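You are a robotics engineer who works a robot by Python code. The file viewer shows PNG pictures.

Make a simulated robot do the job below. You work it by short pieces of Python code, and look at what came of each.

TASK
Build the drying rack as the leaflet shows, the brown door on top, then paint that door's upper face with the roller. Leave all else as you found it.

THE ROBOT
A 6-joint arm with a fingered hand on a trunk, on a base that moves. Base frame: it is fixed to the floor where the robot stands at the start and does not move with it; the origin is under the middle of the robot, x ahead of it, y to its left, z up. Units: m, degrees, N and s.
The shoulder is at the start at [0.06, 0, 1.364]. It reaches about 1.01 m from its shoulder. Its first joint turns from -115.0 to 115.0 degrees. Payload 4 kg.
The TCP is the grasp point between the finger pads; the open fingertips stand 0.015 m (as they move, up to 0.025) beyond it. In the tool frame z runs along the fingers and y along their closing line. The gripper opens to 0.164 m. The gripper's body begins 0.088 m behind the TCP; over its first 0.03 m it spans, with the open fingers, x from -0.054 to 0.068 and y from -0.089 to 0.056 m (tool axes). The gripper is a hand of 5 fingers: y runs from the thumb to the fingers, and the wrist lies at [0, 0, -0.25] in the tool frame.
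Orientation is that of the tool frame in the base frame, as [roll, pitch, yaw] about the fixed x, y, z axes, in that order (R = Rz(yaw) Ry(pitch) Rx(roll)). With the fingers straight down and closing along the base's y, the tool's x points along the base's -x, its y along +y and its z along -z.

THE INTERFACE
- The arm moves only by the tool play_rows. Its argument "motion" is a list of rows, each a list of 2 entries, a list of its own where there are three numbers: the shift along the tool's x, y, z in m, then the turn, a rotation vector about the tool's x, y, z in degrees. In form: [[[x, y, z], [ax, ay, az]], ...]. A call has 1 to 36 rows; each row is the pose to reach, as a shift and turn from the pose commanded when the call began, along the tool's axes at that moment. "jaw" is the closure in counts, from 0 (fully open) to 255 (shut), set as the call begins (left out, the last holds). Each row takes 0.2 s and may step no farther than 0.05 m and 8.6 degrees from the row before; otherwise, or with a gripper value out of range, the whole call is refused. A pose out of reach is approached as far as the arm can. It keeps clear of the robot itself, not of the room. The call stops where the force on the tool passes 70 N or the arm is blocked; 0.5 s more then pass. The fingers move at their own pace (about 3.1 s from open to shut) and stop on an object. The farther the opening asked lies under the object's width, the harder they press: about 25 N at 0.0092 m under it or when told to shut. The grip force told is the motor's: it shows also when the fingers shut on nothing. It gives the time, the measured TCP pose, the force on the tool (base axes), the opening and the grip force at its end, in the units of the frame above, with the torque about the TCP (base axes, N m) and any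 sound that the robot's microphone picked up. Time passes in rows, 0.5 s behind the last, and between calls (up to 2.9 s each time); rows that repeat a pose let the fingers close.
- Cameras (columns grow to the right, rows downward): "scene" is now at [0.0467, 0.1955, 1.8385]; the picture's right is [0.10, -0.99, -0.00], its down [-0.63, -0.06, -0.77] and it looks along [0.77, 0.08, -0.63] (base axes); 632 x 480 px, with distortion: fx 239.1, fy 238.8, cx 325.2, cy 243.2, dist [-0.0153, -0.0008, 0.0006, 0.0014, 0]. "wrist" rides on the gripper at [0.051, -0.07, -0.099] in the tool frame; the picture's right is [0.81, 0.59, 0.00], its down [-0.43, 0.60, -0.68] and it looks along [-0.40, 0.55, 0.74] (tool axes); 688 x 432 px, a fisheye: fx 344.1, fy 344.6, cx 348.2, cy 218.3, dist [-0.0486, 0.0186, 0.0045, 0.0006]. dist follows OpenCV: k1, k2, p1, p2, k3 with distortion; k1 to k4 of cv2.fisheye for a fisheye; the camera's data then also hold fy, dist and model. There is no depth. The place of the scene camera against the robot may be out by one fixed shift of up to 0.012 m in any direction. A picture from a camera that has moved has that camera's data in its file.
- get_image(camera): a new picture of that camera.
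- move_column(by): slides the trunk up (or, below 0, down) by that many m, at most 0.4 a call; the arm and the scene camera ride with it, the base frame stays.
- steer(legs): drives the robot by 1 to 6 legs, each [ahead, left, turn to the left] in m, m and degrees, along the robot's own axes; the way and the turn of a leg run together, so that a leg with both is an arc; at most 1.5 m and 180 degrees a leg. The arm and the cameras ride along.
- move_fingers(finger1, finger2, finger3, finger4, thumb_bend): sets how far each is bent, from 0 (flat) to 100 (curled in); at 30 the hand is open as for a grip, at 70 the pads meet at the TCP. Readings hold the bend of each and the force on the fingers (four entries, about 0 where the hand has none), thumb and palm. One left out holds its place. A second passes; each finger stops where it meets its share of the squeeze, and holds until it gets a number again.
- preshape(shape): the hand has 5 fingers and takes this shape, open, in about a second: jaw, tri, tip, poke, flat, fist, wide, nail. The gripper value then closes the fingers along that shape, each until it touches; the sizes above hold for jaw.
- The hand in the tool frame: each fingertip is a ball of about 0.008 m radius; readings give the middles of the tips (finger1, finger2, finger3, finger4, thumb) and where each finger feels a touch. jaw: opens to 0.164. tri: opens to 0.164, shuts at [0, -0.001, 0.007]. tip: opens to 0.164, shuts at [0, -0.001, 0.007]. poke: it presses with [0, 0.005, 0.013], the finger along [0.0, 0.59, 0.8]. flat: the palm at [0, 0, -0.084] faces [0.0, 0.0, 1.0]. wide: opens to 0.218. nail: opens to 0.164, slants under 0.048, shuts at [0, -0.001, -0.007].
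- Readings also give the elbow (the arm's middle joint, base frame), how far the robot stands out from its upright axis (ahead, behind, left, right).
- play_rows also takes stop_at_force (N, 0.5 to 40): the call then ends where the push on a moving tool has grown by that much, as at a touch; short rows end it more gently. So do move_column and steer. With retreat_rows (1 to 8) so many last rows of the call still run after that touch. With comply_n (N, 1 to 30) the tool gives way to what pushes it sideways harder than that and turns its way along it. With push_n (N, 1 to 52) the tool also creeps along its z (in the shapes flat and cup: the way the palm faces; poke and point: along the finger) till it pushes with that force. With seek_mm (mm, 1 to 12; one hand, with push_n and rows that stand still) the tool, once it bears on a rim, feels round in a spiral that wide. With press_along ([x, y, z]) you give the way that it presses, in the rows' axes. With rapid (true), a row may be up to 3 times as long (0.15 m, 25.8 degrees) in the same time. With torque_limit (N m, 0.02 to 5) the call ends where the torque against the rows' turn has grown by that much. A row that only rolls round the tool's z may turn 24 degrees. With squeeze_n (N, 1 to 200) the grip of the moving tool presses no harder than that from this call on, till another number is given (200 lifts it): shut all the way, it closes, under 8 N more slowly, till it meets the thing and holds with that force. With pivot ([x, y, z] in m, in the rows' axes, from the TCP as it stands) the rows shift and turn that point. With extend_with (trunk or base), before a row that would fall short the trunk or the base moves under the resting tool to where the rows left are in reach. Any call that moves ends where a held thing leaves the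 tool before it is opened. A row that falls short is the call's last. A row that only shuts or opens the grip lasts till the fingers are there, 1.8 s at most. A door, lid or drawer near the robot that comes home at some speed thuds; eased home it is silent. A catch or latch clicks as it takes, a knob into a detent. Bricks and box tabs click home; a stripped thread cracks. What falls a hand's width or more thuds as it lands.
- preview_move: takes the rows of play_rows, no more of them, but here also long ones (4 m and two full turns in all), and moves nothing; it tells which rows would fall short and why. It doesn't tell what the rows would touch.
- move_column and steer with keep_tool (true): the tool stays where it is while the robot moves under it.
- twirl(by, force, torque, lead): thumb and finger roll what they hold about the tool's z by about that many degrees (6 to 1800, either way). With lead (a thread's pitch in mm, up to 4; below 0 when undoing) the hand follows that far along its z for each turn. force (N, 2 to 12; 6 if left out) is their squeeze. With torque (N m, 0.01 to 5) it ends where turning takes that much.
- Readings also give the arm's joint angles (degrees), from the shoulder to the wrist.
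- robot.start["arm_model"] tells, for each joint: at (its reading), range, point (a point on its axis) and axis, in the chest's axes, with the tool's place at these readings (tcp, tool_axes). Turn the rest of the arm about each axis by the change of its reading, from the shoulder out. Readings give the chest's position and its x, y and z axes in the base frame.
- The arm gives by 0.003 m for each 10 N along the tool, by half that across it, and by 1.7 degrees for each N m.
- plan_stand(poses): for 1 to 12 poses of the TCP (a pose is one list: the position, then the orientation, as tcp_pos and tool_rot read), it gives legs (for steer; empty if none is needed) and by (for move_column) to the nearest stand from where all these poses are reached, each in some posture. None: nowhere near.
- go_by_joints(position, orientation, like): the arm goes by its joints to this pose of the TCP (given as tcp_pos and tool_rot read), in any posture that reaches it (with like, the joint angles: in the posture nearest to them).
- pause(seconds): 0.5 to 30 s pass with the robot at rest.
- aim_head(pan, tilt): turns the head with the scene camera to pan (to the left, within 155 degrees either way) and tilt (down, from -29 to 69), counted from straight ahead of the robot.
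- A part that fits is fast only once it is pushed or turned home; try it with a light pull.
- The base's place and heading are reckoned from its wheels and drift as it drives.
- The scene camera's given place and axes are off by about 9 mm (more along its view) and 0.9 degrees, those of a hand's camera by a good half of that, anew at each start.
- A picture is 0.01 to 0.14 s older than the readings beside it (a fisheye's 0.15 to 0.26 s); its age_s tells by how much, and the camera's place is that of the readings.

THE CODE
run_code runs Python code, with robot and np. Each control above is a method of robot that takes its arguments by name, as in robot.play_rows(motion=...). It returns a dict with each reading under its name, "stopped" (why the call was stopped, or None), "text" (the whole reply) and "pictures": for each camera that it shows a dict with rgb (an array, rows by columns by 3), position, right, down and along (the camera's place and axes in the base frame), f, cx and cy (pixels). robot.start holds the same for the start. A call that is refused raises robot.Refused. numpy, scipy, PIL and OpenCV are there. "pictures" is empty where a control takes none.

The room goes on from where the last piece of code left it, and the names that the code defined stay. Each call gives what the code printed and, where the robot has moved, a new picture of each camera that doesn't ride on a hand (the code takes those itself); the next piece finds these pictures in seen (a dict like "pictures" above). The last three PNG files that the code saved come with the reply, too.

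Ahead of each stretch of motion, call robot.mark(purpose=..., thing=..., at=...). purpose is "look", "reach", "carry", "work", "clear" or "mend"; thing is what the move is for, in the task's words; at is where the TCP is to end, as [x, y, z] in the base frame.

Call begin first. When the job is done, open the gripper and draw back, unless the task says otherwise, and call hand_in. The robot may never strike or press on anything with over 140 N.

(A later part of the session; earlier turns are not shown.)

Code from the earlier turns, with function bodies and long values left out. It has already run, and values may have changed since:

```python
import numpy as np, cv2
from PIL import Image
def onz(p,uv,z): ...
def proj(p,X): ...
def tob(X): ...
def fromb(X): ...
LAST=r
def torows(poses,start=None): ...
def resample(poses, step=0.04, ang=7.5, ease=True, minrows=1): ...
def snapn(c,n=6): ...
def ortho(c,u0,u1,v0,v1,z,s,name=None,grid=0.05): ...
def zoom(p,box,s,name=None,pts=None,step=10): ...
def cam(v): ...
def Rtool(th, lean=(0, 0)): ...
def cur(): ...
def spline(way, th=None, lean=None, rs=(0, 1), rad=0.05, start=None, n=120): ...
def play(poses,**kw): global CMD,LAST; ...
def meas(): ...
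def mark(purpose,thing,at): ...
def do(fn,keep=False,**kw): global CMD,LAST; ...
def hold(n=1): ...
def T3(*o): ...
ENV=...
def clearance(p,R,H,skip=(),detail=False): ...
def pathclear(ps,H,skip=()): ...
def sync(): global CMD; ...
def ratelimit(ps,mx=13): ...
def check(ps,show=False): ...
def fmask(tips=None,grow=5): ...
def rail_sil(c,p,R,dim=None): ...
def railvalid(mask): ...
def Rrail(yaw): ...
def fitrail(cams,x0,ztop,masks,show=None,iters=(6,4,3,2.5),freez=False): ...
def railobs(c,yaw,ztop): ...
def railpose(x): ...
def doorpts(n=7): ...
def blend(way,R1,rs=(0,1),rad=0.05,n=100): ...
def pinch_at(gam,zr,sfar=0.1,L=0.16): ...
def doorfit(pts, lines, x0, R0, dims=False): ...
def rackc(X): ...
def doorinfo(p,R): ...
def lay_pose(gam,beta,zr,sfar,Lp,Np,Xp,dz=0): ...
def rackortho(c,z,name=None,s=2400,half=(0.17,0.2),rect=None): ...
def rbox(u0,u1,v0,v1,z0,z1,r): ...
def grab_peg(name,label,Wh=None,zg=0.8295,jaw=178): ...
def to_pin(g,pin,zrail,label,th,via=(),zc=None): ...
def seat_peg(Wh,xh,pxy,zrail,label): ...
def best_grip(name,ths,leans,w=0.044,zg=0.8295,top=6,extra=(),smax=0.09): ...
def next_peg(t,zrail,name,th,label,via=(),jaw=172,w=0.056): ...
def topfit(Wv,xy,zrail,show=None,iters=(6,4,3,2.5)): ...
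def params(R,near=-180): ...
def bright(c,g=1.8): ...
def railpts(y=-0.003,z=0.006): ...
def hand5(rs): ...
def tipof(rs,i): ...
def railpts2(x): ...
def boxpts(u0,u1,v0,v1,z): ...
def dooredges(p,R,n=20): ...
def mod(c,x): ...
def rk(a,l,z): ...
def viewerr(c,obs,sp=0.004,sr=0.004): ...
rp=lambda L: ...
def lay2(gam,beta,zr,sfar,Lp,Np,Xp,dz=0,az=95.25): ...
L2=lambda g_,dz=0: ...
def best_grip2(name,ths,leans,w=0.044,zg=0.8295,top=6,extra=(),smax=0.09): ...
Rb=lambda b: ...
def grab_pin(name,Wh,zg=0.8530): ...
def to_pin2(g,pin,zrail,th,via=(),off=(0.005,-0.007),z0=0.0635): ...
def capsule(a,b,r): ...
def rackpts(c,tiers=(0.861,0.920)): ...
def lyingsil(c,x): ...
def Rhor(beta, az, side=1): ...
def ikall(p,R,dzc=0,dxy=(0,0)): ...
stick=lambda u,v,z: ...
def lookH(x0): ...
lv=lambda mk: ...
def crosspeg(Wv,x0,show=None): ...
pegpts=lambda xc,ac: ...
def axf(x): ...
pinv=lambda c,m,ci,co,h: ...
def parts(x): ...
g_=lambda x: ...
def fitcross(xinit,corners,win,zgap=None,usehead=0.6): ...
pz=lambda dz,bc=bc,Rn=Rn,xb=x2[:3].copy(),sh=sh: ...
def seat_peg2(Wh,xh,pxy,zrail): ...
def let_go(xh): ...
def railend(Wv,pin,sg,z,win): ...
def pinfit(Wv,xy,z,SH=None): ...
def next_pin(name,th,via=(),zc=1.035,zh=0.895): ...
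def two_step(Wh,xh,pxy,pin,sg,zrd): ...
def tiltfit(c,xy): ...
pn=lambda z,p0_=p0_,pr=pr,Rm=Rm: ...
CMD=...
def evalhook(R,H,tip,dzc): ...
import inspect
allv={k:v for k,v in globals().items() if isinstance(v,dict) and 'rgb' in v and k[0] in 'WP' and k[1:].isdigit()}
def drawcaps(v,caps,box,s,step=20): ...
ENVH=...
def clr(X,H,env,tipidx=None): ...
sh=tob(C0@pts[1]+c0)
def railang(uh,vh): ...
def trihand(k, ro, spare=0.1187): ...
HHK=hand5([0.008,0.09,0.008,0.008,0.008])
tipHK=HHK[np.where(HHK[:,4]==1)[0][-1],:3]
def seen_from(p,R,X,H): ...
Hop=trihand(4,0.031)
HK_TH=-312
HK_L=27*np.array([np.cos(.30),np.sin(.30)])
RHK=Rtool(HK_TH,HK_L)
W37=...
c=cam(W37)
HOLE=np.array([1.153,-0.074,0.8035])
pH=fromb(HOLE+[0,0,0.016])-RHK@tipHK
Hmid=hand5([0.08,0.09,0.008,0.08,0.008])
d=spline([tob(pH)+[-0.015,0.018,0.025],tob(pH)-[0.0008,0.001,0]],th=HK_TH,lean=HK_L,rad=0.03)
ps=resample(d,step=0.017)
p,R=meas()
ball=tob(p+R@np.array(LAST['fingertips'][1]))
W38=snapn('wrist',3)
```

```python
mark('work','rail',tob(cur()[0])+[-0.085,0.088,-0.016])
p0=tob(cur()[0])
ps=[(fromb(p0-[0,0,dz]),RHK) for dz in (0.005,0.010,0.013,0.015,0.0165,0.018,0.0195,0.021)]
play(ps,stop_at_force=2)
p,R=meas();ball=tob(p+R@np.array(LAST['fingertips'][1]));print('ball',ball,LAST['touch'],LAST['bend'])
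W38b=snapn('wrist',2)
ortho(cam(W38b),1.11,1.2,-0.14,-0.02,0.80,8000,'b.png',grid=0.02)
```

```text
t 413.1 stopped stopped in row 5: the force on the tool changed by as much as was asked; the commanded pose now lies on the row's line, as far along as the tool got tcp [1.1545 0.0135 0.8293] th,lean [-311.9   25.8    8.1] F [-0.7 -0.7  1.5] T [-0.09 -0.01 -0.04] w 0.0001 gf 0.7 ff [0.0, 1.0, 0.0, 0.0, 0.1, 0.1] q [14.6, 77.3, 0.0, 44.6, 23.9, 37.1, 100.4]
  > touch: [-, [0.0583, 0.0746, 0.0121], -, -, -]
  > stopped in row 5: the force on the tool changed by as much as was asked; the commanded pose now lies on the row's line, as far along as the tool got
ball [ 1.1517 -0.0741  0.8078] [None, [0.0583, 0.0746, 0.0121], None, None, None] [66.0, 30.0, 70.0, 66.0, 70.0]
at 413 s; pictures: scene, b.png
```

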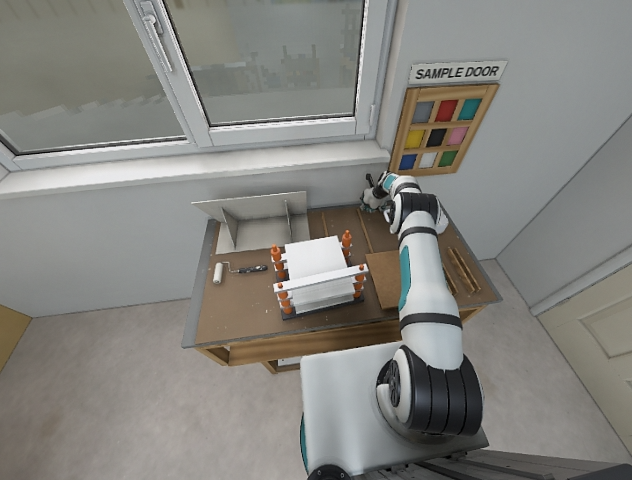

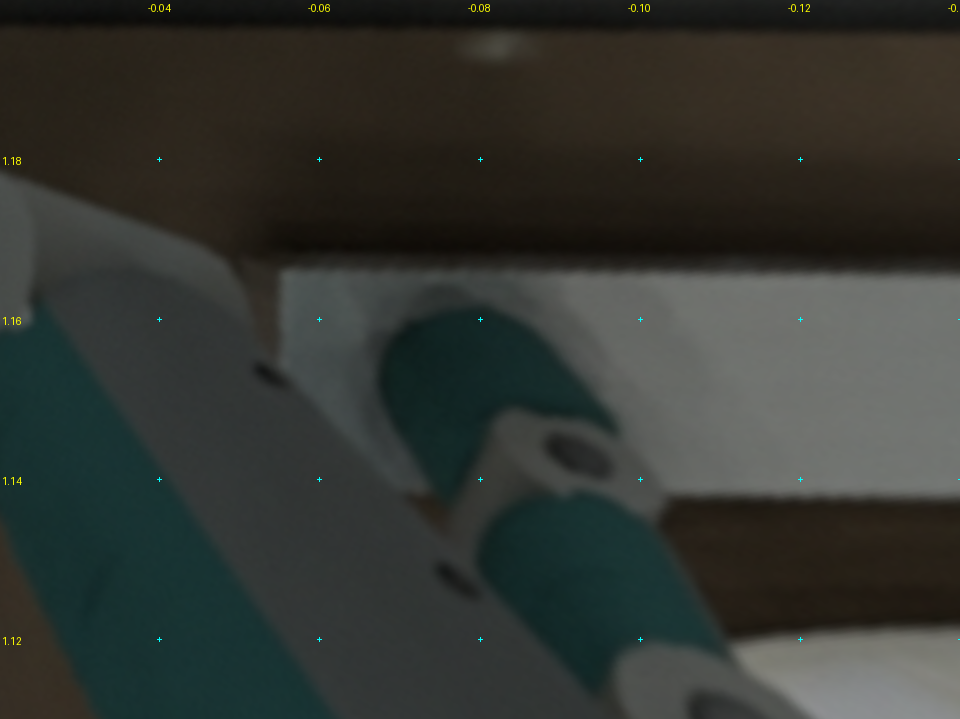

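```python
sync();CMD=(CMD[0],RHK)
p0=tob(CMD[0]);b0=ball.copy()
d=spline([p0+[0,0.086,-0.0003],p0+[1.070-b0[0],0.012-b0[1],-0.0003]],th=HK_TH,lean=HK_L,rad=0.035)
ps=resample(d,step=0.01);check(ps);pathclear(ps,HHK,('rail5','bench'))
play(ps,stop_at_force=5)
p,R=meas();ball=tob(p+R@np.array(LAST['fingertips'][1]));print('ball',ball,LAST['touch'],LAST['bend'])
W39=snapn('wrist',3)
Image.fromarray(W39['rgb']).resize((1376,864),Image.BICUBIC).save('a.png')
ortho(cam(W39),0.98,1.26,-0.30,0.10,0.80,3200,'b.png',grid=0.02)
```

```text
sync [ 0.5 -0.5  0.8]
rows 17 ik err 0.0 q min [ 8. 61.  0. 43. 23. 20. 90.] max [ 15.  78.   0.  79.  37.  38. 105.] max step 4.0
clearance 0 [('trayhandle', 0.0147, 1), ('wall', 0.0202, 6), ('bat1', 0.0268, 3), ('tray', 0.0273, 1)]
t 419.8 stopped None tcp [1.0742 0.099  0.8293] th,lean [-311.8   26.1    8. ] F [1.1 0.1 2.6] T [-0.17 -0.03  0.09] w 0.0001 gf 1.3 ff [0.1, 2.4, 0.1, 0.1, 0.0, 0.0] q [8.9, 60.3, 0.0, 79.2, 37.5, 19.6, 89.1]
  > touch: [-, [0.0551, 0.071, 0.0138], -, -, -]
  meas-cmd mm [ 0.9 -0.1 -0.5] deg [-0.06 -0.29  0.21]
ball [1.0795 0.0156 0.8085] [None, [0.0551, 0.071, 0.0138], None, None, None] [66.0, 32.0, 70.0, 66.0, 70.0]
at 420 s; pictures: scene, a.png, b.png
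```

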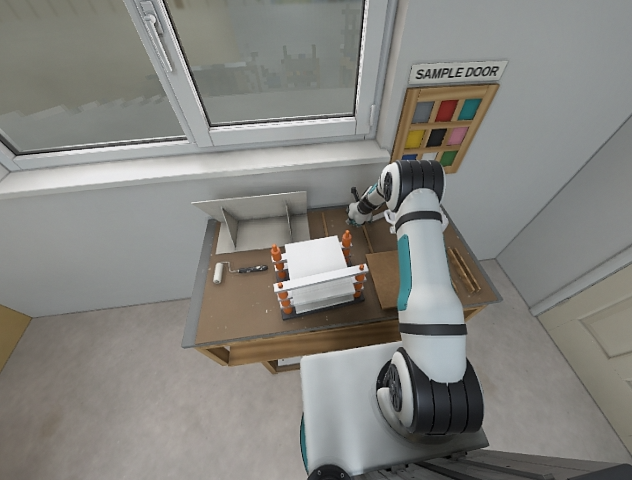

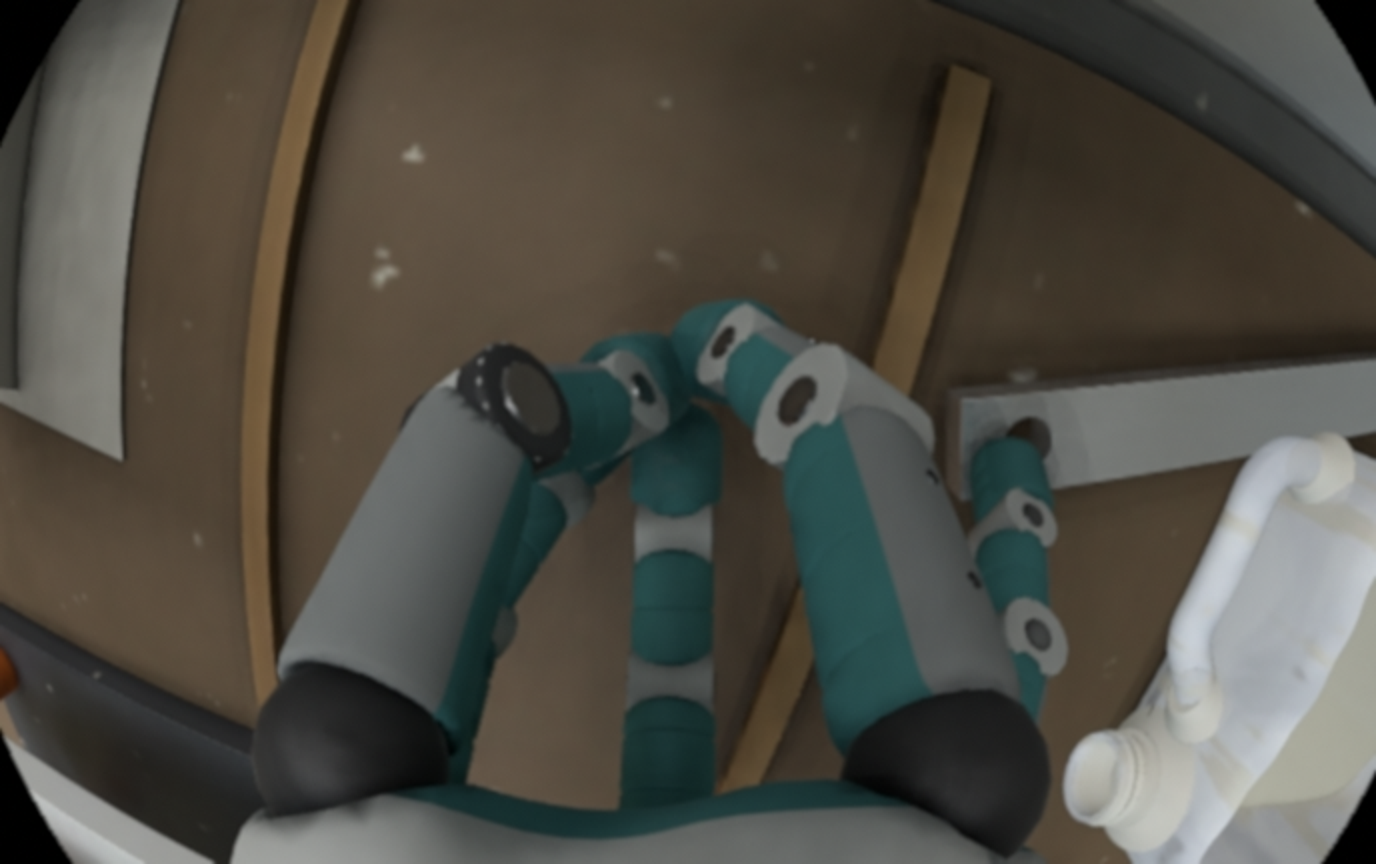

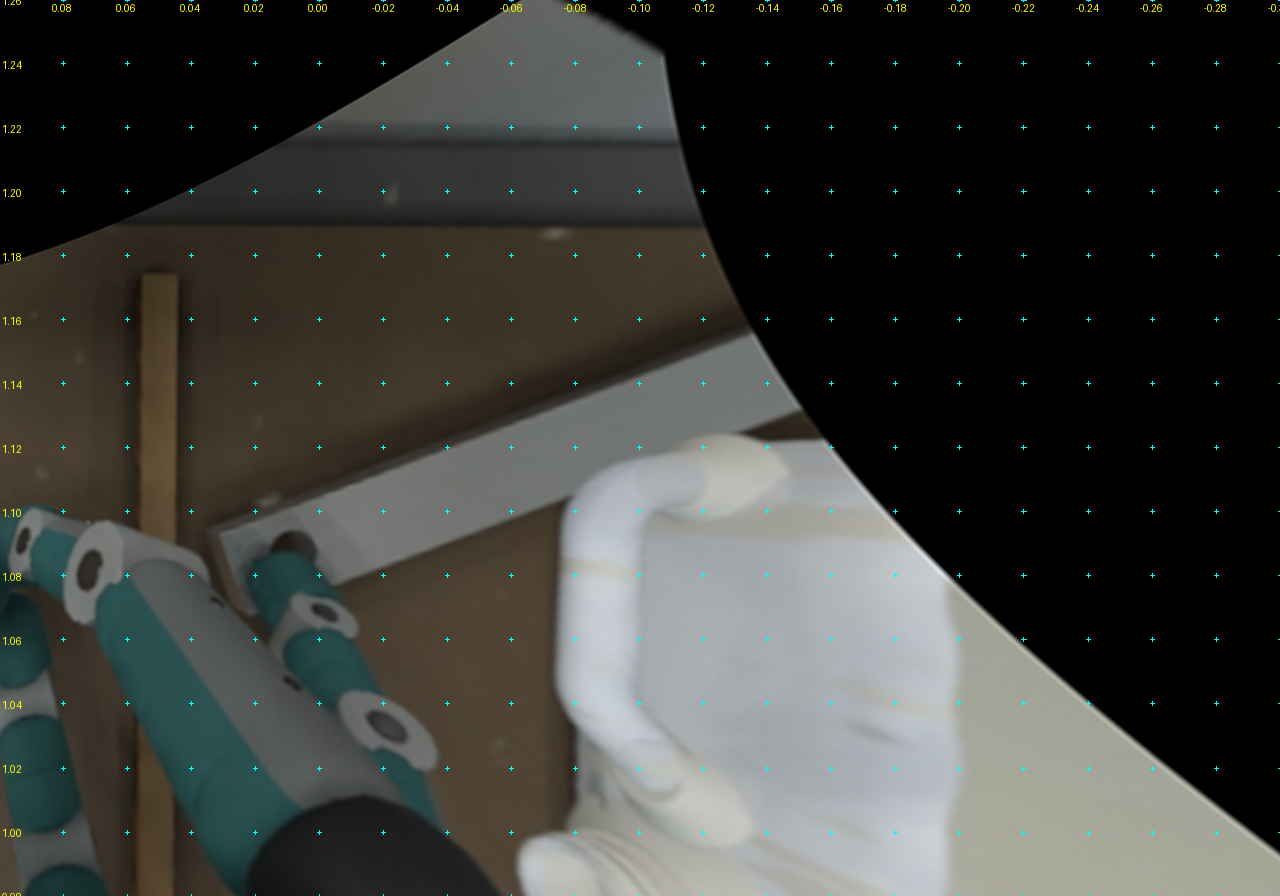

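```python
H5=np.array([1.0868,0.0078]);ph=20.5
d5=np.array([np.sin(np.radians(ph)),-np.cos(np.radians(ph))]);n5=np.array([-d5[1],d5[0]])
c=cam(W39);cc=H5+0.13*d5
uv,nr,K=rail_sil(c,fromb(np.r_[cc,0.7995]),Rrail(ph));ok=(uv[:,0]>440)&(uv[:,0]<688)
zoom(W39,(440,150,688,290),5,'a.png',uv[ok],20)
env=dict(ENVH);env.pop('bench');env.update({k:ENV[k] for k in ['t2FR','railN3','bat2']})
out=[]
for s in (-0.005,0.0,0.005,0.01):
  for la in (0,3,5):
    for ln in (0,3,5):
      for dth in (0,):
        R=Rtool(ph+dth,la*d5+ln*n5);H=trihand(4,0.030);p=fromb(np.r_[H5+s*d5,0.8025])
        X=tob(H[:,:3]@R.T+p);cl=clr(X,H,env);out.append((cl,s,la,ln,round(float((X[:,2]-H[:,3]).min()-0.786),4),round(float(np.linalg.norm(X[-1]-sh)),3)))
out.sort(key=lambda x:-x[0][0])
for o in out[:20]: print(o)
```

```text
((0.0112, 'bat1', 4), -0.005, 5, 0, -0.0002, 0.75)
((0.011, 'bat1', 4), -0.005, 3, 0, 0.0006, 0.755)
((0.0109, 'bat1', 2), -0.005, 3, 3, -0.001, 0.744)
((0.0109, 'bat1', 2), -0.005, 5, 3, -0.0017, 0.739)
((0.0107, 'bat1', 4), -0.005, 0, 0, 0.0017, 0.761)
((0.0106, 'bat1', 2), -0.005, 5, 5, -0.0028, 0.732)
((0.0103, 'trayhandle', 1), 0.0, 5, 0, -0.0002, 0.753)
((0.0101, 'trayhandle', 1), -0.005, 3, 5, -0.002, 0.737)
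((0.009, 'trayhandle', 1), -0.005, 0, 3, 0.0001, 0.751)
((0.0088, 'trayhandle', 1), 0.0, 3, 0, 0.0006, 0.757)
((0.0086, 'trayhandle', 1), 0.0, 5, 3, -0.0017, 0.742)
((0.0077, 'trayhandle', 1), -0.005, 0, 5, -0.0009, 0.744)
((0.0075, 'trayhandle', 1), 0.0, 5, 5, -0.0028, 0.735)
((0.0072, 'trayhandle', 1), 0.0, 3, 3, -0.001, 0.746)
((0.0067, 'trayhandle', 1), 0.0, 0, 0, 0.0017, 0.764)
((0.0062, 'trayhandle', 1), 0.0, 3, 5, -0.002, 0.739)
((0.006, 'trayhandle', 1), 0.005, 5, 0, -0.0002, 0.755)
((0.0051, 'trayhandle', 1), 0.0, 0, 3, 0.0001, 0.753)
((0.0048, 'trayhandle', 1), 0.005, 3, 0, 0.0006, 0.76)
((0.0044, 'trayhandle', 1), 0.005, 5, 3, -0.0017, 0.745)
at 420 s; pictures: a.png
```

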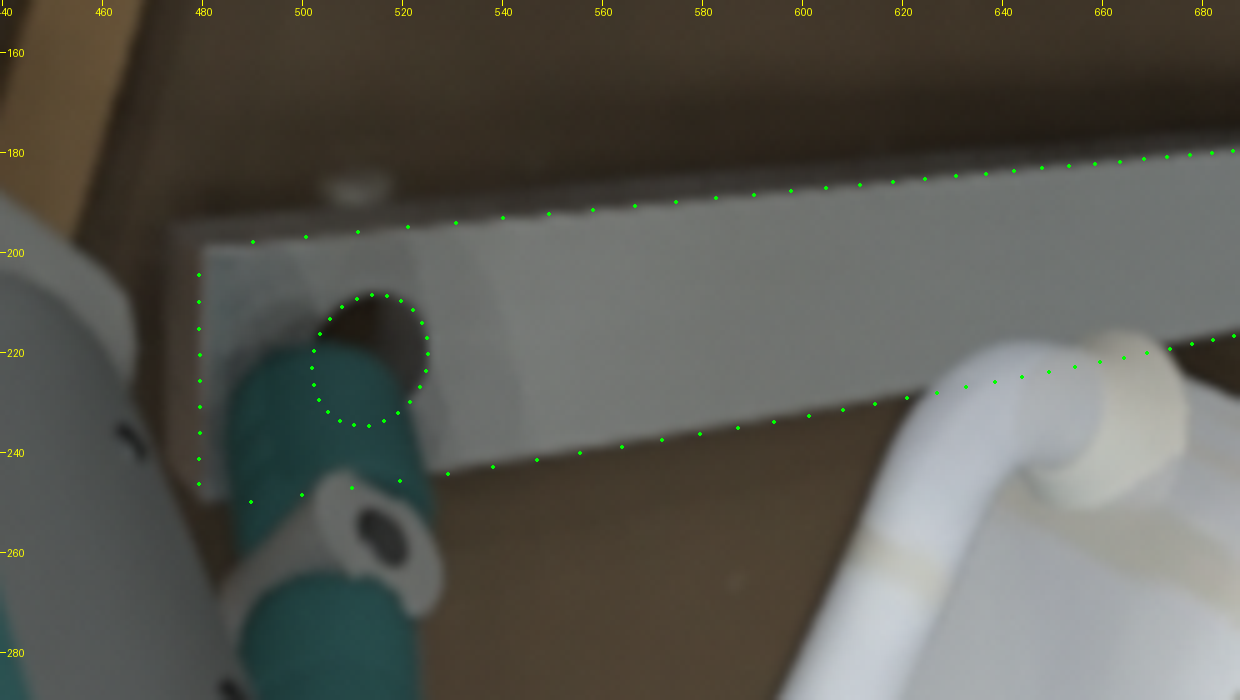

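```python
TH5=ph-360;L5=3*d5+2.5*n5;R5=Rtool(TH5,L5)
G5=np.r_[H5+0.001*d5,0.803]
print(ikall(fromb(G5),R5),ikall(fromb(G5+[0,0,0.035]),R5))
p0=tob(cur()[0])
d=spline([p0+[0,0,0.028],G5+[-0.004,0.03,0.047],G5+[-0.0008,0,0.032]],th=TH5,lean=L5,rs=(0.1,0.95),rad=0.03)
ps=ratelimit(resample(d,step=0.014,ang=4));check(ps)
ENV['rail5']=railobs(H5+0.13*d5,ph,0.8005)
pathclear(ps[1:4],HHK);pathclear(ps[4:],Hop);print([round(clearance(p,R,Hop),3) for p,R in ps]);print([round(clearance(p,R,HHK),3) for p,R in ps])
print(robot.preview_move(motion=torows(ps))['text'][:400])
```

```text
[[12, 84, 32, -1, 60, 148]] [[12, 79, 37, -1, 61, 148]]
rows 12 ik err 0.0 q min [ 9. 59.  0. 37. -1. 20. 90.] max [ 12.  79.   0.  79.  37.  60. 148.] max step 10.0
clearance 0 [('rail5', 0.0185, 1), ('bench', 0.0328, 1), ('bat1', 0.041, 1), ('trayhandle', 0.0538, 1)]
clearance 7 [('trayhandle', 0.0207, 1), ('rail5', 0.0224, 2), ('sill', 0.0264, 8), ('bench', 0.0317, 2)]
[np.float64(0.02), np.float64(0.033), np.float64(0.038), np.float64(0.035), np.float64(0.033), np.float64(0.032), np.float64(0.031), np.float64(0.031), np.float64(0.03), np.float64(0.028), np.float64(0.024), np.float64(0.021)]
[np.float64(0.006), np.float64(0.019), np.float64(0.025), np.float64(0.028), np.float64(0.029), np.float64(0.022), np.float64(0.016), np.float64(0.01), np.float64(0.004), np.float64(-0.002), np.float64(-0.007), np.float64(-0.011)]
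every row is in reach
fingertips at the last pose, as now bent (base frame): [[1.016, -0.407, 0.827], [0.946, -0.449, 0.826], [1.005, -0.391, 0.827], [1.016, -0.383, 0.825], [1.019, -0.395, 0.83]]
at 420 s; pictures: scene
```

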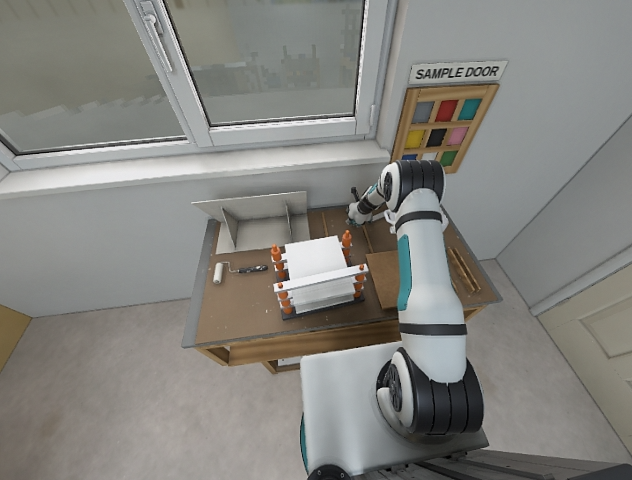

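```python
mark('reach','rail',G5)
play(ps[:2])
play(ps[2:],jaw=183)
print(LAST['bend'],LAST['fingertips'])
W40=snapn('wrist',3);c=cam(W40)
uv,nr,K=rail_sil(c,fromb(np.r_[H5+0.13*d5,0.8]),Rrail(ph));ok=(uv[:,0]>0)&(uv[:,0]<688)&(uv[:,1]>0)&(uv[:,1]<432)
zoom(W40,(150,60,600,432),3,'a.png',uv[ok],20)
```

```text
t 420.6 stopped None tcp [1.074  0.0945 0.8475] th,lean [-313.6   24.2    7.4] F [ 0.4  0.4 -0.1] T [ 0.    0.   -0.05] w 0.0001 gf 0.1 ff [0.1, 0.0, 0.0, 0.0, 0.0, 0.0] q [9.0, 58.5, 0.0, 78.6, 30.2, 22.6, 98.2]
  meas-cmd mm [-0.   0.1 -2.5] deg [-0.    0.07  0.28]
t 422.8 stopped None tcp [1.0865 0.0085 0.8356] th,lean [-339.1    3.4   -2. ] F [ 0.7 -0.8 -0.6] T [-0.01 -0.03 -0.01] w 0.0445 gf 0.0 ff [0.1, 0.1, 0.0, 0.0, 0.0, 0.1] q [11.4, 77.5, 0.0, 39.2, -1.4, 59.4, 148.1]
  meas-cmd mm [0.2 1.6 0.6] deg [-0.1  -0.03  0.41]
[0.0, 59.0, 59.0, 8.0, 60.0] [[0.1128, -0.0369, -0.0103], [0.0188, 0.025, 0.0067], [-0.0179, 0.0249, 0.0067], [-0.1084, -0.035, -0.007], [-0.0009, -0.0307, 0.0066]]
at 423 s; pictures: scene, a.png
```

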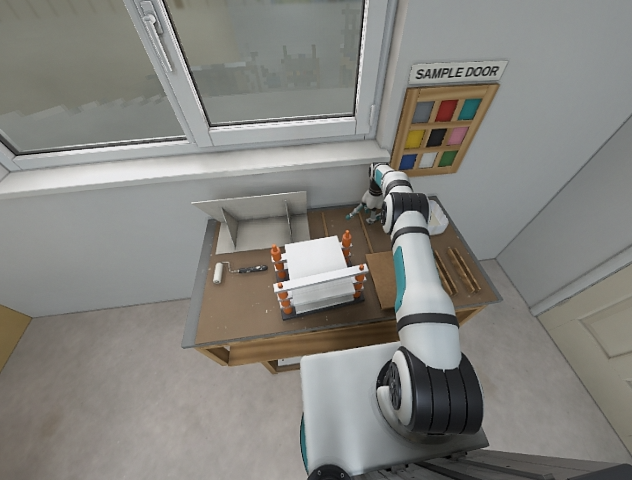

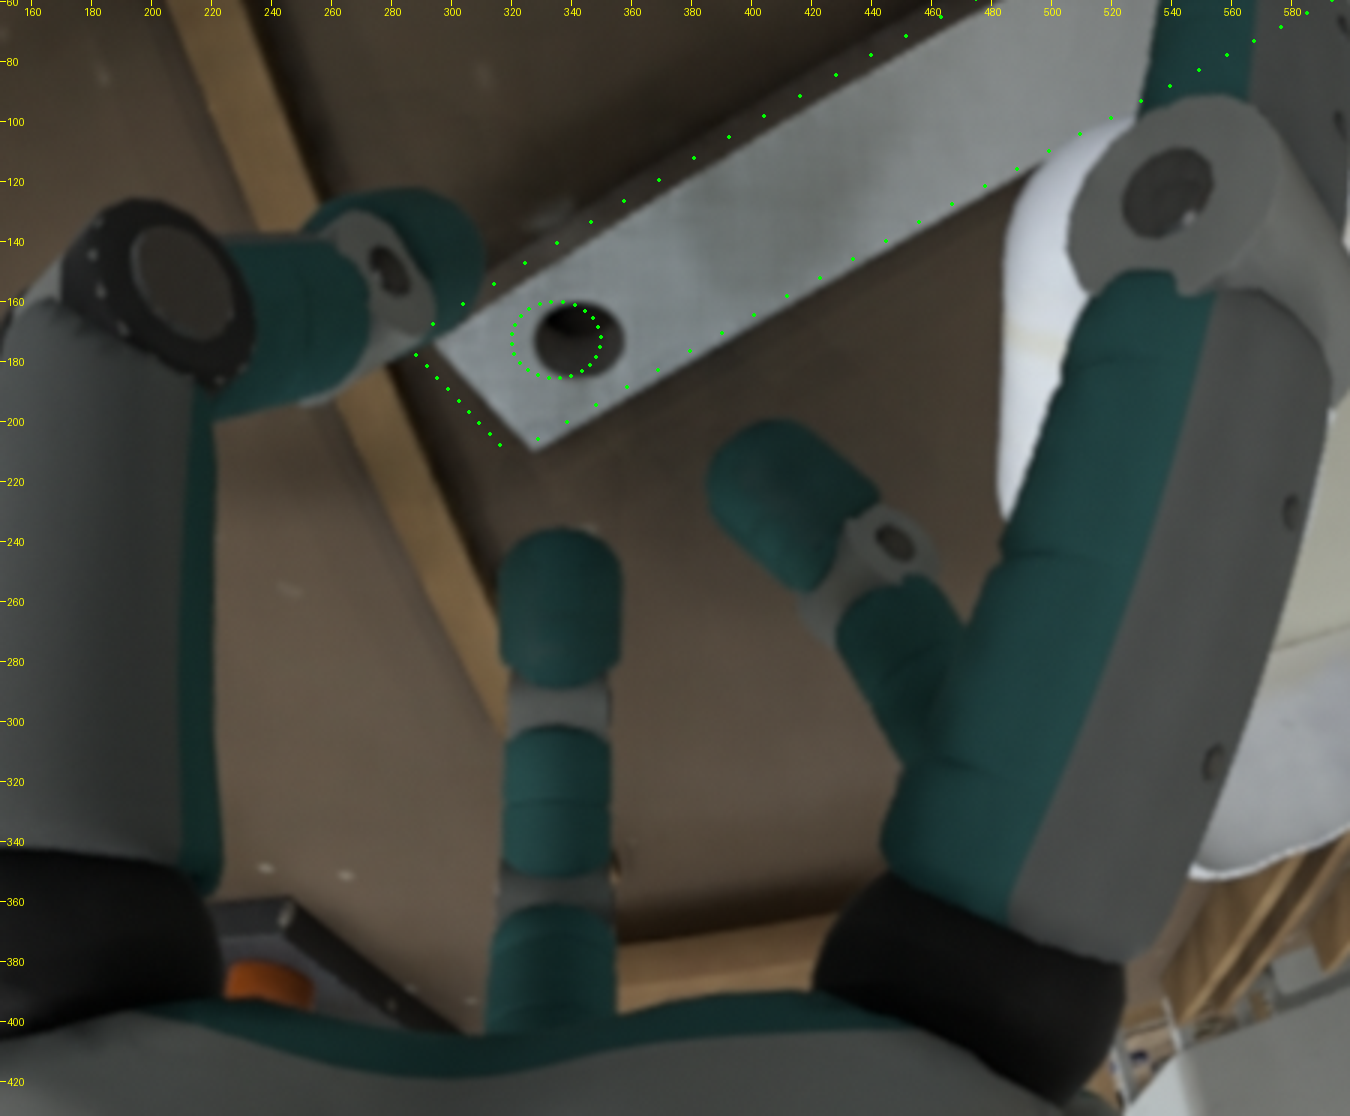

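```python
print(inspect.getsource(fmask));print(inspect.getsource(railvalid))
HOLES_OK=(1,-1)
c=cam(W40);show=[None]
m=fmask(W40) if 'W' else None
```

```text
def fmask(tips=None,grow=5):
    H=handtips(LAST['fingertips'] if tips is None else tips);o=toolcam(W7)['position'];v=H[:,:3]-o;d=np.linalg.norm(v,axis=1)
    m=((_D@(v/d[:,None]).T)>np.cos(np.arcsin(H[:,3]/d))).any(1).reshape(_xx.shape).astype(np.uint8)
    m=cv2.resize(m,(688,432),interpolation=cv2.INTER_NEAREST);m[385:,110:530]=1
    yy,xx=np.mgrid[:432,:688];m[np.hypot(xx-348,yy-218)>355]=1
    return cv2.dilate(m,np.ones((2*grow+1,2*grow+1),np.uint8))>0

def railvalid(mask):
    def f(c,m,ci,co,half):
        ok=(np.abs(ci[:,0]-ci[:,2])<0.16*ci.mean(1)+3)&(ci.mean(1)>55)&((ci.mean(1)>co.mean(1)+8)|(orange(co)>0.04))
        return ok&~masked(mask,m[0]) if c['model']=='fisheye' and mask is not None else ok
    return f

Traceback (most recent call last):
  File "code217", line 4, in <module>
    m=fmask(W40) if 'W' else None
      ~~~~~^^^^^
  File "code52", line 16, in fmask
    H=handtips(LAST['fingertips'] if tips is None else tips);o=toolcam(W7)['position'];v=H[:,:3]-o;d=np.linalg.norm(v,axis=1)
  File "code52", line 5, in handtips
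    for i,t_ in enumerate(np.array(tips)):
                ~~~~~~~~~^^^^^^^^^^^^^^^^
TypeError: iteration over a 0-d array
at 423 s; pictures: none, as the robot has not moved
```

```python
m=fmask();hh=tob(onz(c,[(342.5,173)],0.8))[0];print(hh)
cc=hh[:2]+0.13*d5
x,n_,rms=fitrail([c],(cc[0],cc[1],ph),0.8,[m],freez=True);print(x,n_,rms)
ph=x[2];d5=np.array([np.sin(np.radians(ph)),-np.cos(np.radians(ph))]);n5=np.array([-d5[1],d5[0]]);H5=x[:2]-0.13*d5;print(H5)
uv,nr,K=rail_sil(c,fromb([x[0],x[1],x[3]]),Rrail(ph));ok=(uv[:,0]>0)&(uv[:,0]<688)&(uv[:,1]>0)&(uv[:,1]<432)
zoom(W40,(250,0,560,260),4,'a.png',uv[ok],20)
print(tob(meas()[0]),tob(cur()[0]))
```

```text
[1.0859 0.0042 0.8   ]
[ 1.1299 -0.1167 20.9255  0.796 ] 67 0.11
[1.0834 0.0047]
[1.0865 0.0085 0.8356] [1.0864 0.0069 0.835 ]
at 423 s; pictures: a.png
```

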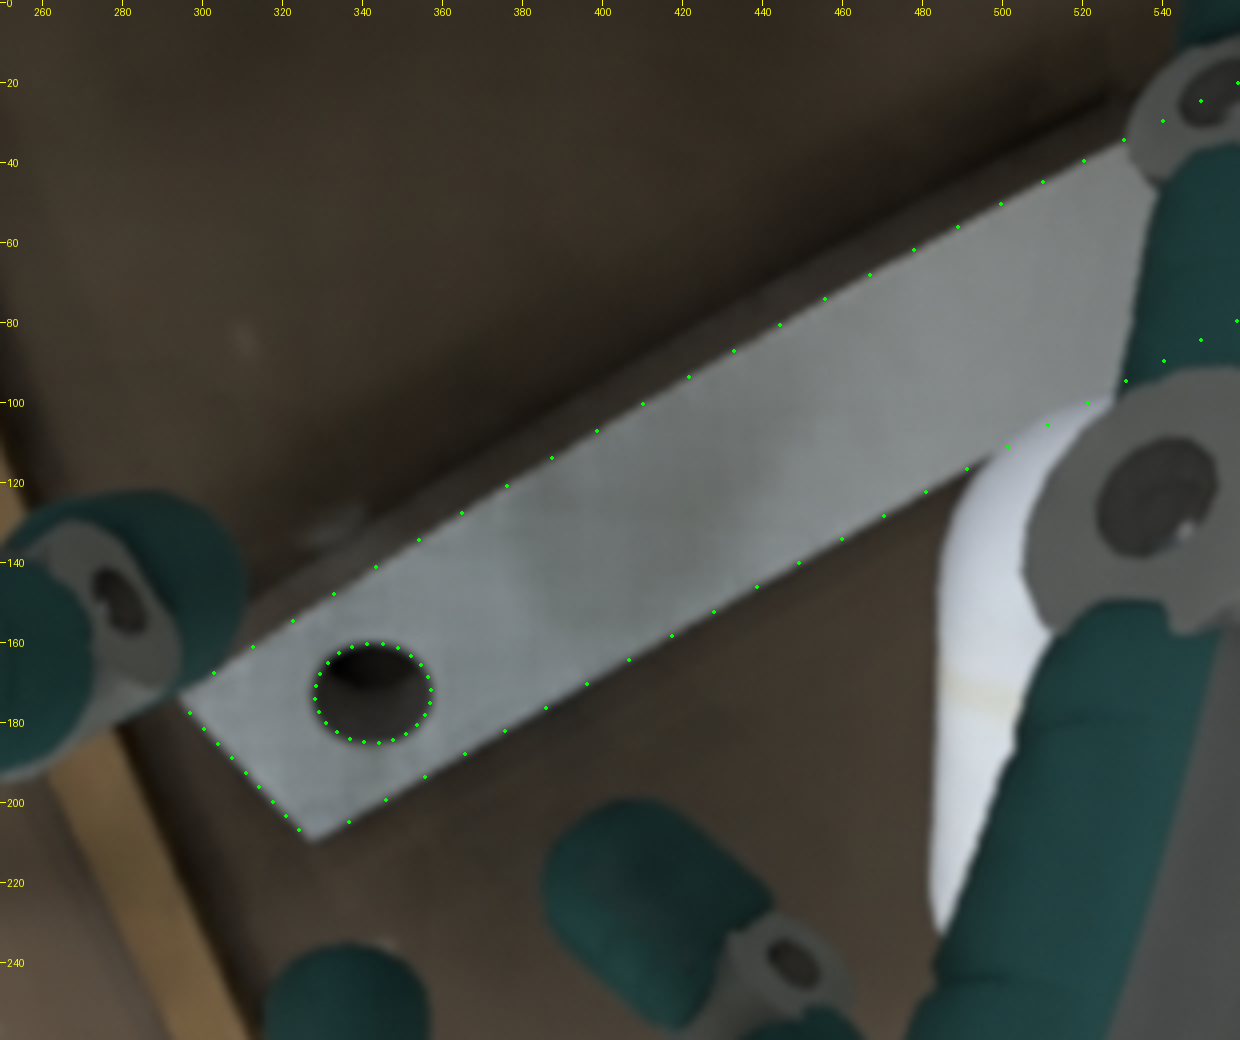

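```python
H5=np.array([1.0846,0.0046]);G5=np.r_[H5+0.0005*d5,0.803]
g=G5-[0.0,0.0012,0]
ps=[(fromb([g[0],g[1],z]),R5) for z in (0.826,0.816,0.810,0.806,0.804,0.8025,0.801,0.7995,0.798)]
ps[0]=(fromb([g[0]+0.0006,g[1]+0.0012,0.826]),R5)
ps.append((fromb([g[0],g[1],0.799]),R5))
pathclear(ps[:5],Hop,('rail5','bench'))
play(ps,stop_at_force=2.0,retreat_rows=1)
print(LAST['touch'],LAST['fingertips'])
p,R=meas();print(tob(np.array(LAST['fingertips'])@R.T+p).round(4))
W41=snapn('wrist',2);zoom(W41,(200,60,560,330),3.5,'a.png',None,20)
```

```text
clearance 4 [('trayhandle', 0.0033, 1), ('bat1', 0.0203, 2), ('spout', 0.0236, 1), ('tray', 0.0257, 1)]
t 425.2 stopped None tcp [1.0842 0.0041 0.8065] th,lean [-339.1    3.4   -2. ] F [ 0.7 -0.1 -0.6] T [ 0.01  0.01 -0.04] w 0.0446 gf 0.0 ff [0.0, 0.0, 0.0, 0.0, 0.0, 0.0] q [11.7, 80.9, 0.0, 36.9, -1.4, 58.3, 147.7]
  > a touch in row 6; it went on from row 10
  meas-cmd mm [-0.6  1.2  7.5] deg [-0.1  -0.03  0.41]
Traceback (most recent call last):
  File "code219", line 8, in <module>
    print(LAST['touch'],LAST['fingertips'])
          ~~~~^^^^^^^^^
KeyError: 'touch'
at 425 s; pictures: scene
```

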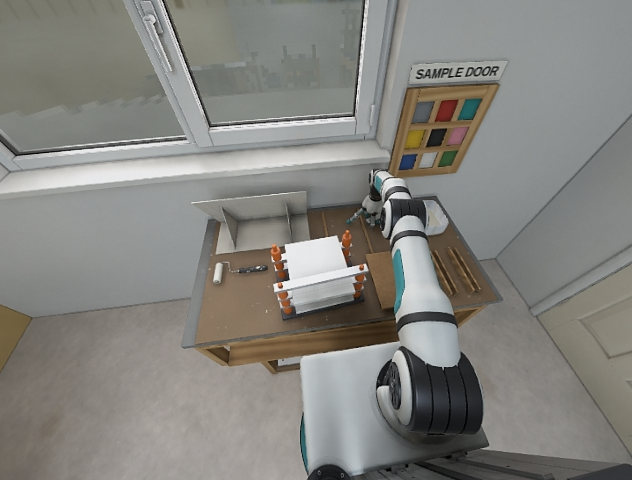

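```python
sync();print(tob(CMD[0]));CMD=(CMD[0],R5)
p,R=meas();print(tob(np.array(LAST['fingertips'])@R.T+p).round(4),LAST['bend'])
W41=snapn('wrist',3);c=cam(W41);m=fmask()
x,n_,rms=fitrail([c],(x[0],x[1],ph),0.8,[m],freez=True);print(x,n_,rms,x[:2]-0.13*d5)
uv,nr,K=rail_sil(c,fromb([x[0],x[1],x[3]]),Rrail(x[2]));ok=(uv[:,0]>0)&(uv[:,0]<688)&(uv[:,1]>0)&(uv[:,1]<432)
zoom(W41,(200,60,560,330),3.5,'a.png',uv[ok],20)
print(T3((W40,(342.5,173)),(W41,proj(c,fromb(np.r_[x[:2]-0.13*d5,x[3]]))[0])))
```

```text
sync [ 1.3 -1.4  1.5]
[1.0854 0.0027 0.808 ]
[[ 1.158  -0.0876  0.8245]
 [ 1.0679 -0.0226  0.7997]
 [ 1.055   0.0117  0.7978]
 [ 1.0779  0.118   0.8091]
 [ 1.1129  0.0157  0.8012]] [0.0, 59.0, 59.0, 8.0, 60.0]
[ 1.1278 -0.1158 20.8359  0.7989] 65 0.12 [1.0814 0.0056]
(array([1.0984, 0.0005, 0.8219]), [(1.0, 0.3), (-1.2, -0.4)])
at 425 s; pictures: scene, a.png
```

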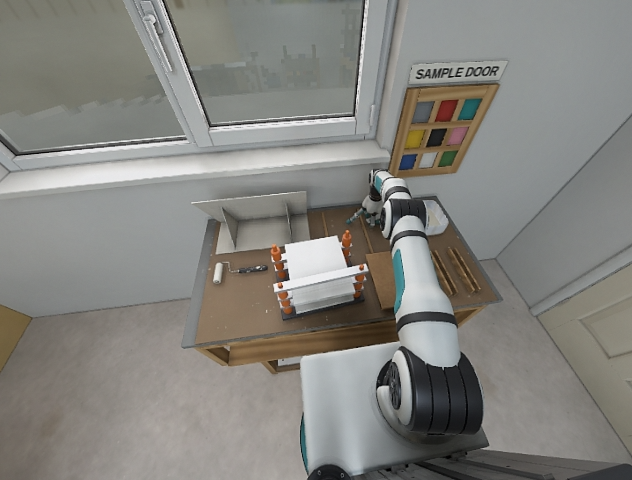

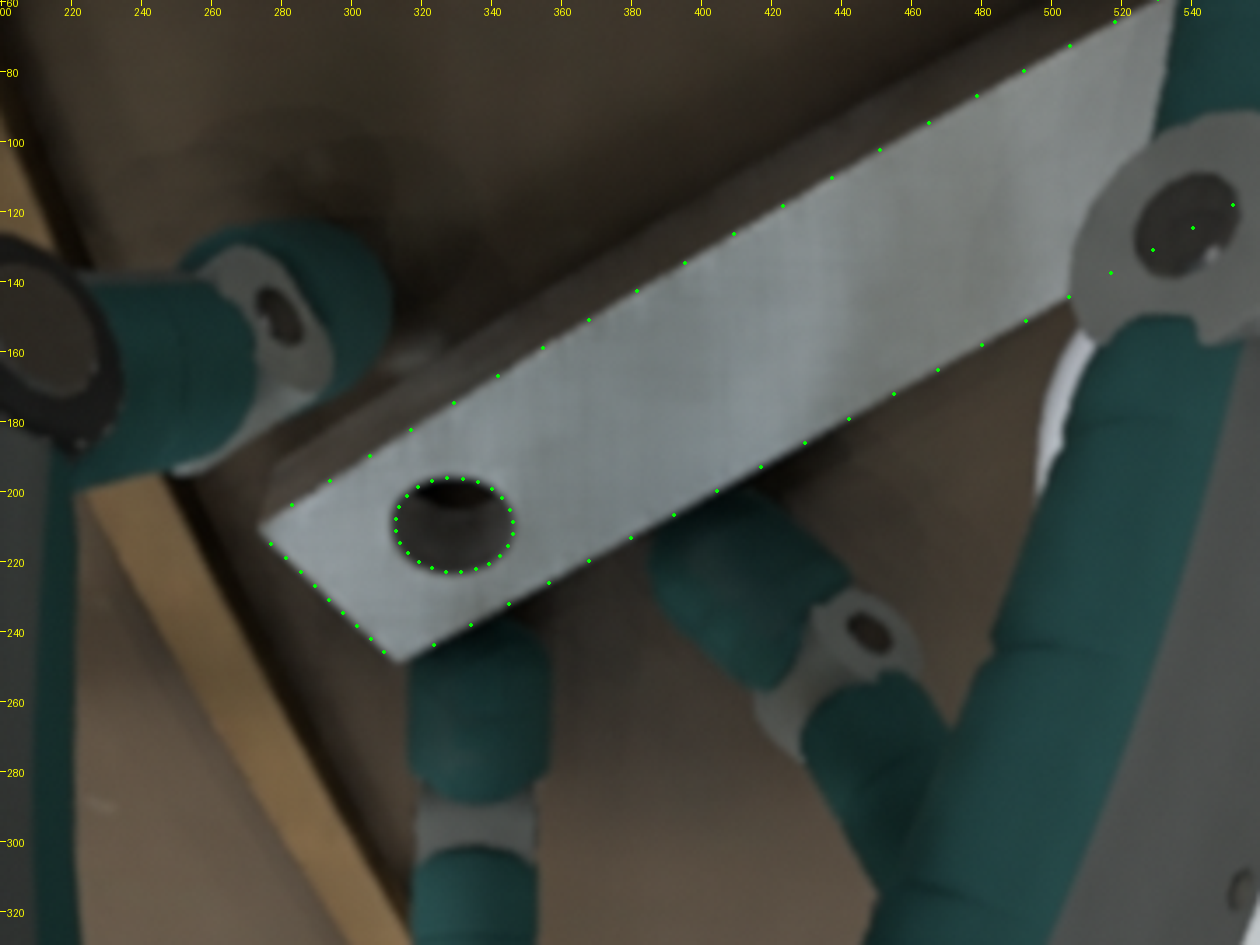

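```python
p0=tob(cur()[0]);sft=np.r_[-0.002*n5+0.001*d5,0]
ps=[(fromb(p0+sft*k-[0,0,dz]),R5) for k,dz in ((0.7,0.001),(1,0.0025),(1,0.0037),(1,0.005),(1,0.006))]
play(ps,stop_at_force=2.0)
print(LAST.get('touch'))
p,R=meas();print(tob(np.array(LAST['fingertips'])@R.T+p).round(4))
```

```text
t 426.5 stopped stopped in row 4: the force on the tool changed by as much as was asked; the commanded pose now lies on the row's line, as far along as the tool got tcp [1.0839 0.0025 0.8053] th,lean [-339.1    3.4   -2. ] F [0.8 0.5 0.9] T [0.   0.02 0.  ] w 0.045 gf 0.0 ff [0.0, 0.1, 1.2, 0.0, 0.1, 0.0] q [11.8, 81.0, 0.0, 36.7, -1.4, 58.3, 147.6]
  > touch: [-, -, [-0.0216, 0.021, 0.0158], -, -]
  > stopped in row 4: the force on the tool changed by as much as was asked; the commanded pose now lies on the row's line, as far along as the tool got
[None, None, [-0.0216, 0.021, 0.0158], None, None]
[[ 1.1578 -0.0892  0.8233]
 [ 1.0677 -0.0242  0.7985]
 [ 1.0542  0.0104  0.7973]
 [ 1.0777  0.1164  0.8079]
 [ 1.1127  0.0141  0.8   ]]
at 426 s; pictures: scene
```

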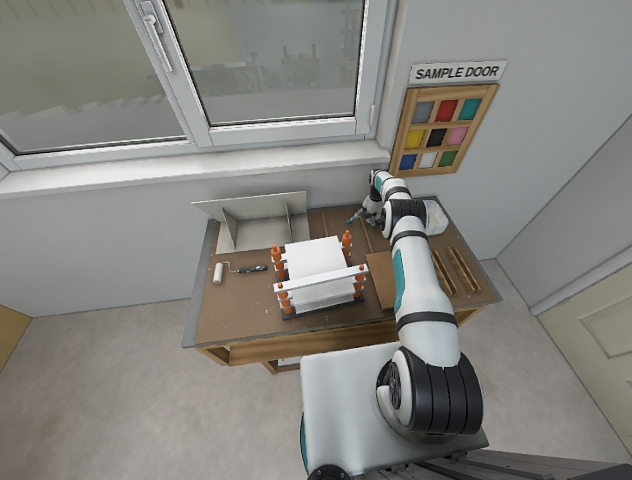

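```python
sync();CMD=(CMD[0],R5)
play(hold(1),jaw=255)
print(LAST.get('touch'),LAST['fingertips'],LAST['bend'])
W42=snapn('wrist',3);c=cam(W42);m=fmask()
x,n_,rms=fitrail([c],(x[0]+0.004,x[1]+0.001,ph),0.801,[m],freez=True,iters=(9,6,4,3,2.5));print(x,n_,rms,x[:2]-0.13*d5)
uv,nr,K=rail_sil(c,fromb([x[0],x[1],x[3]]),Rrail(x[2]));ok=(uv[:,0]>0)&(uv[:,0]<688)&(uv[:,1]>0)&(uv[:,1]<432)
zoom(W42,(200,20,600,330),3.2,'a.png',uv[ok],20)
```

```text
sync [ 0.2 -1.1  1.2]
t 428.0 stopped None tcp [1.0849 0.0022 0.8051] th,lean [-339.1    3.4   -2. ] F [0.1 0.9 0.4] T [0.   0.02 0.01] w 0.0306 gf 25.5 ff [0.0, 10.9, 11.2, 0.0, 22.2, 0.1] q [11.8, 81.0, 0.0, 36.9, -1.4, 58.2, 147.6]
  > mean force: [-0.07, 0.08, 0.6]
  > touch: [-, [0.0098, 0.012, 0.0047], [-0.0101, 0.0121, 0.0057], -, [-0.0006, -0.0159, 0.005]]
  meas-cmd mm [ 0.8  0.9 -1.4] deg [-0.1  -0.03  0.41]
[None, [0.0098, 0.012, 0.0047], [-0.0101, 0.0121, 0.0057], None, [-0.0006, -0.0159, 0.005]] [[0.1051, -0.0345, -0.0041], [0.0106, 0.0167, 0.0053], [-0.0099, 0.0173, 0.0049], [-0.1033, -0.0333, -0.0019], [0.0006, -0.0208, 0.0057]] [13.0, 65.0, 65.0, 14.0, 63.0]
[ 1.1303 -0.1142 20.9719  0.7986] 47 0.08 [1.0839 0.0072]
at 428 s; pictures: scene, a.png
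```

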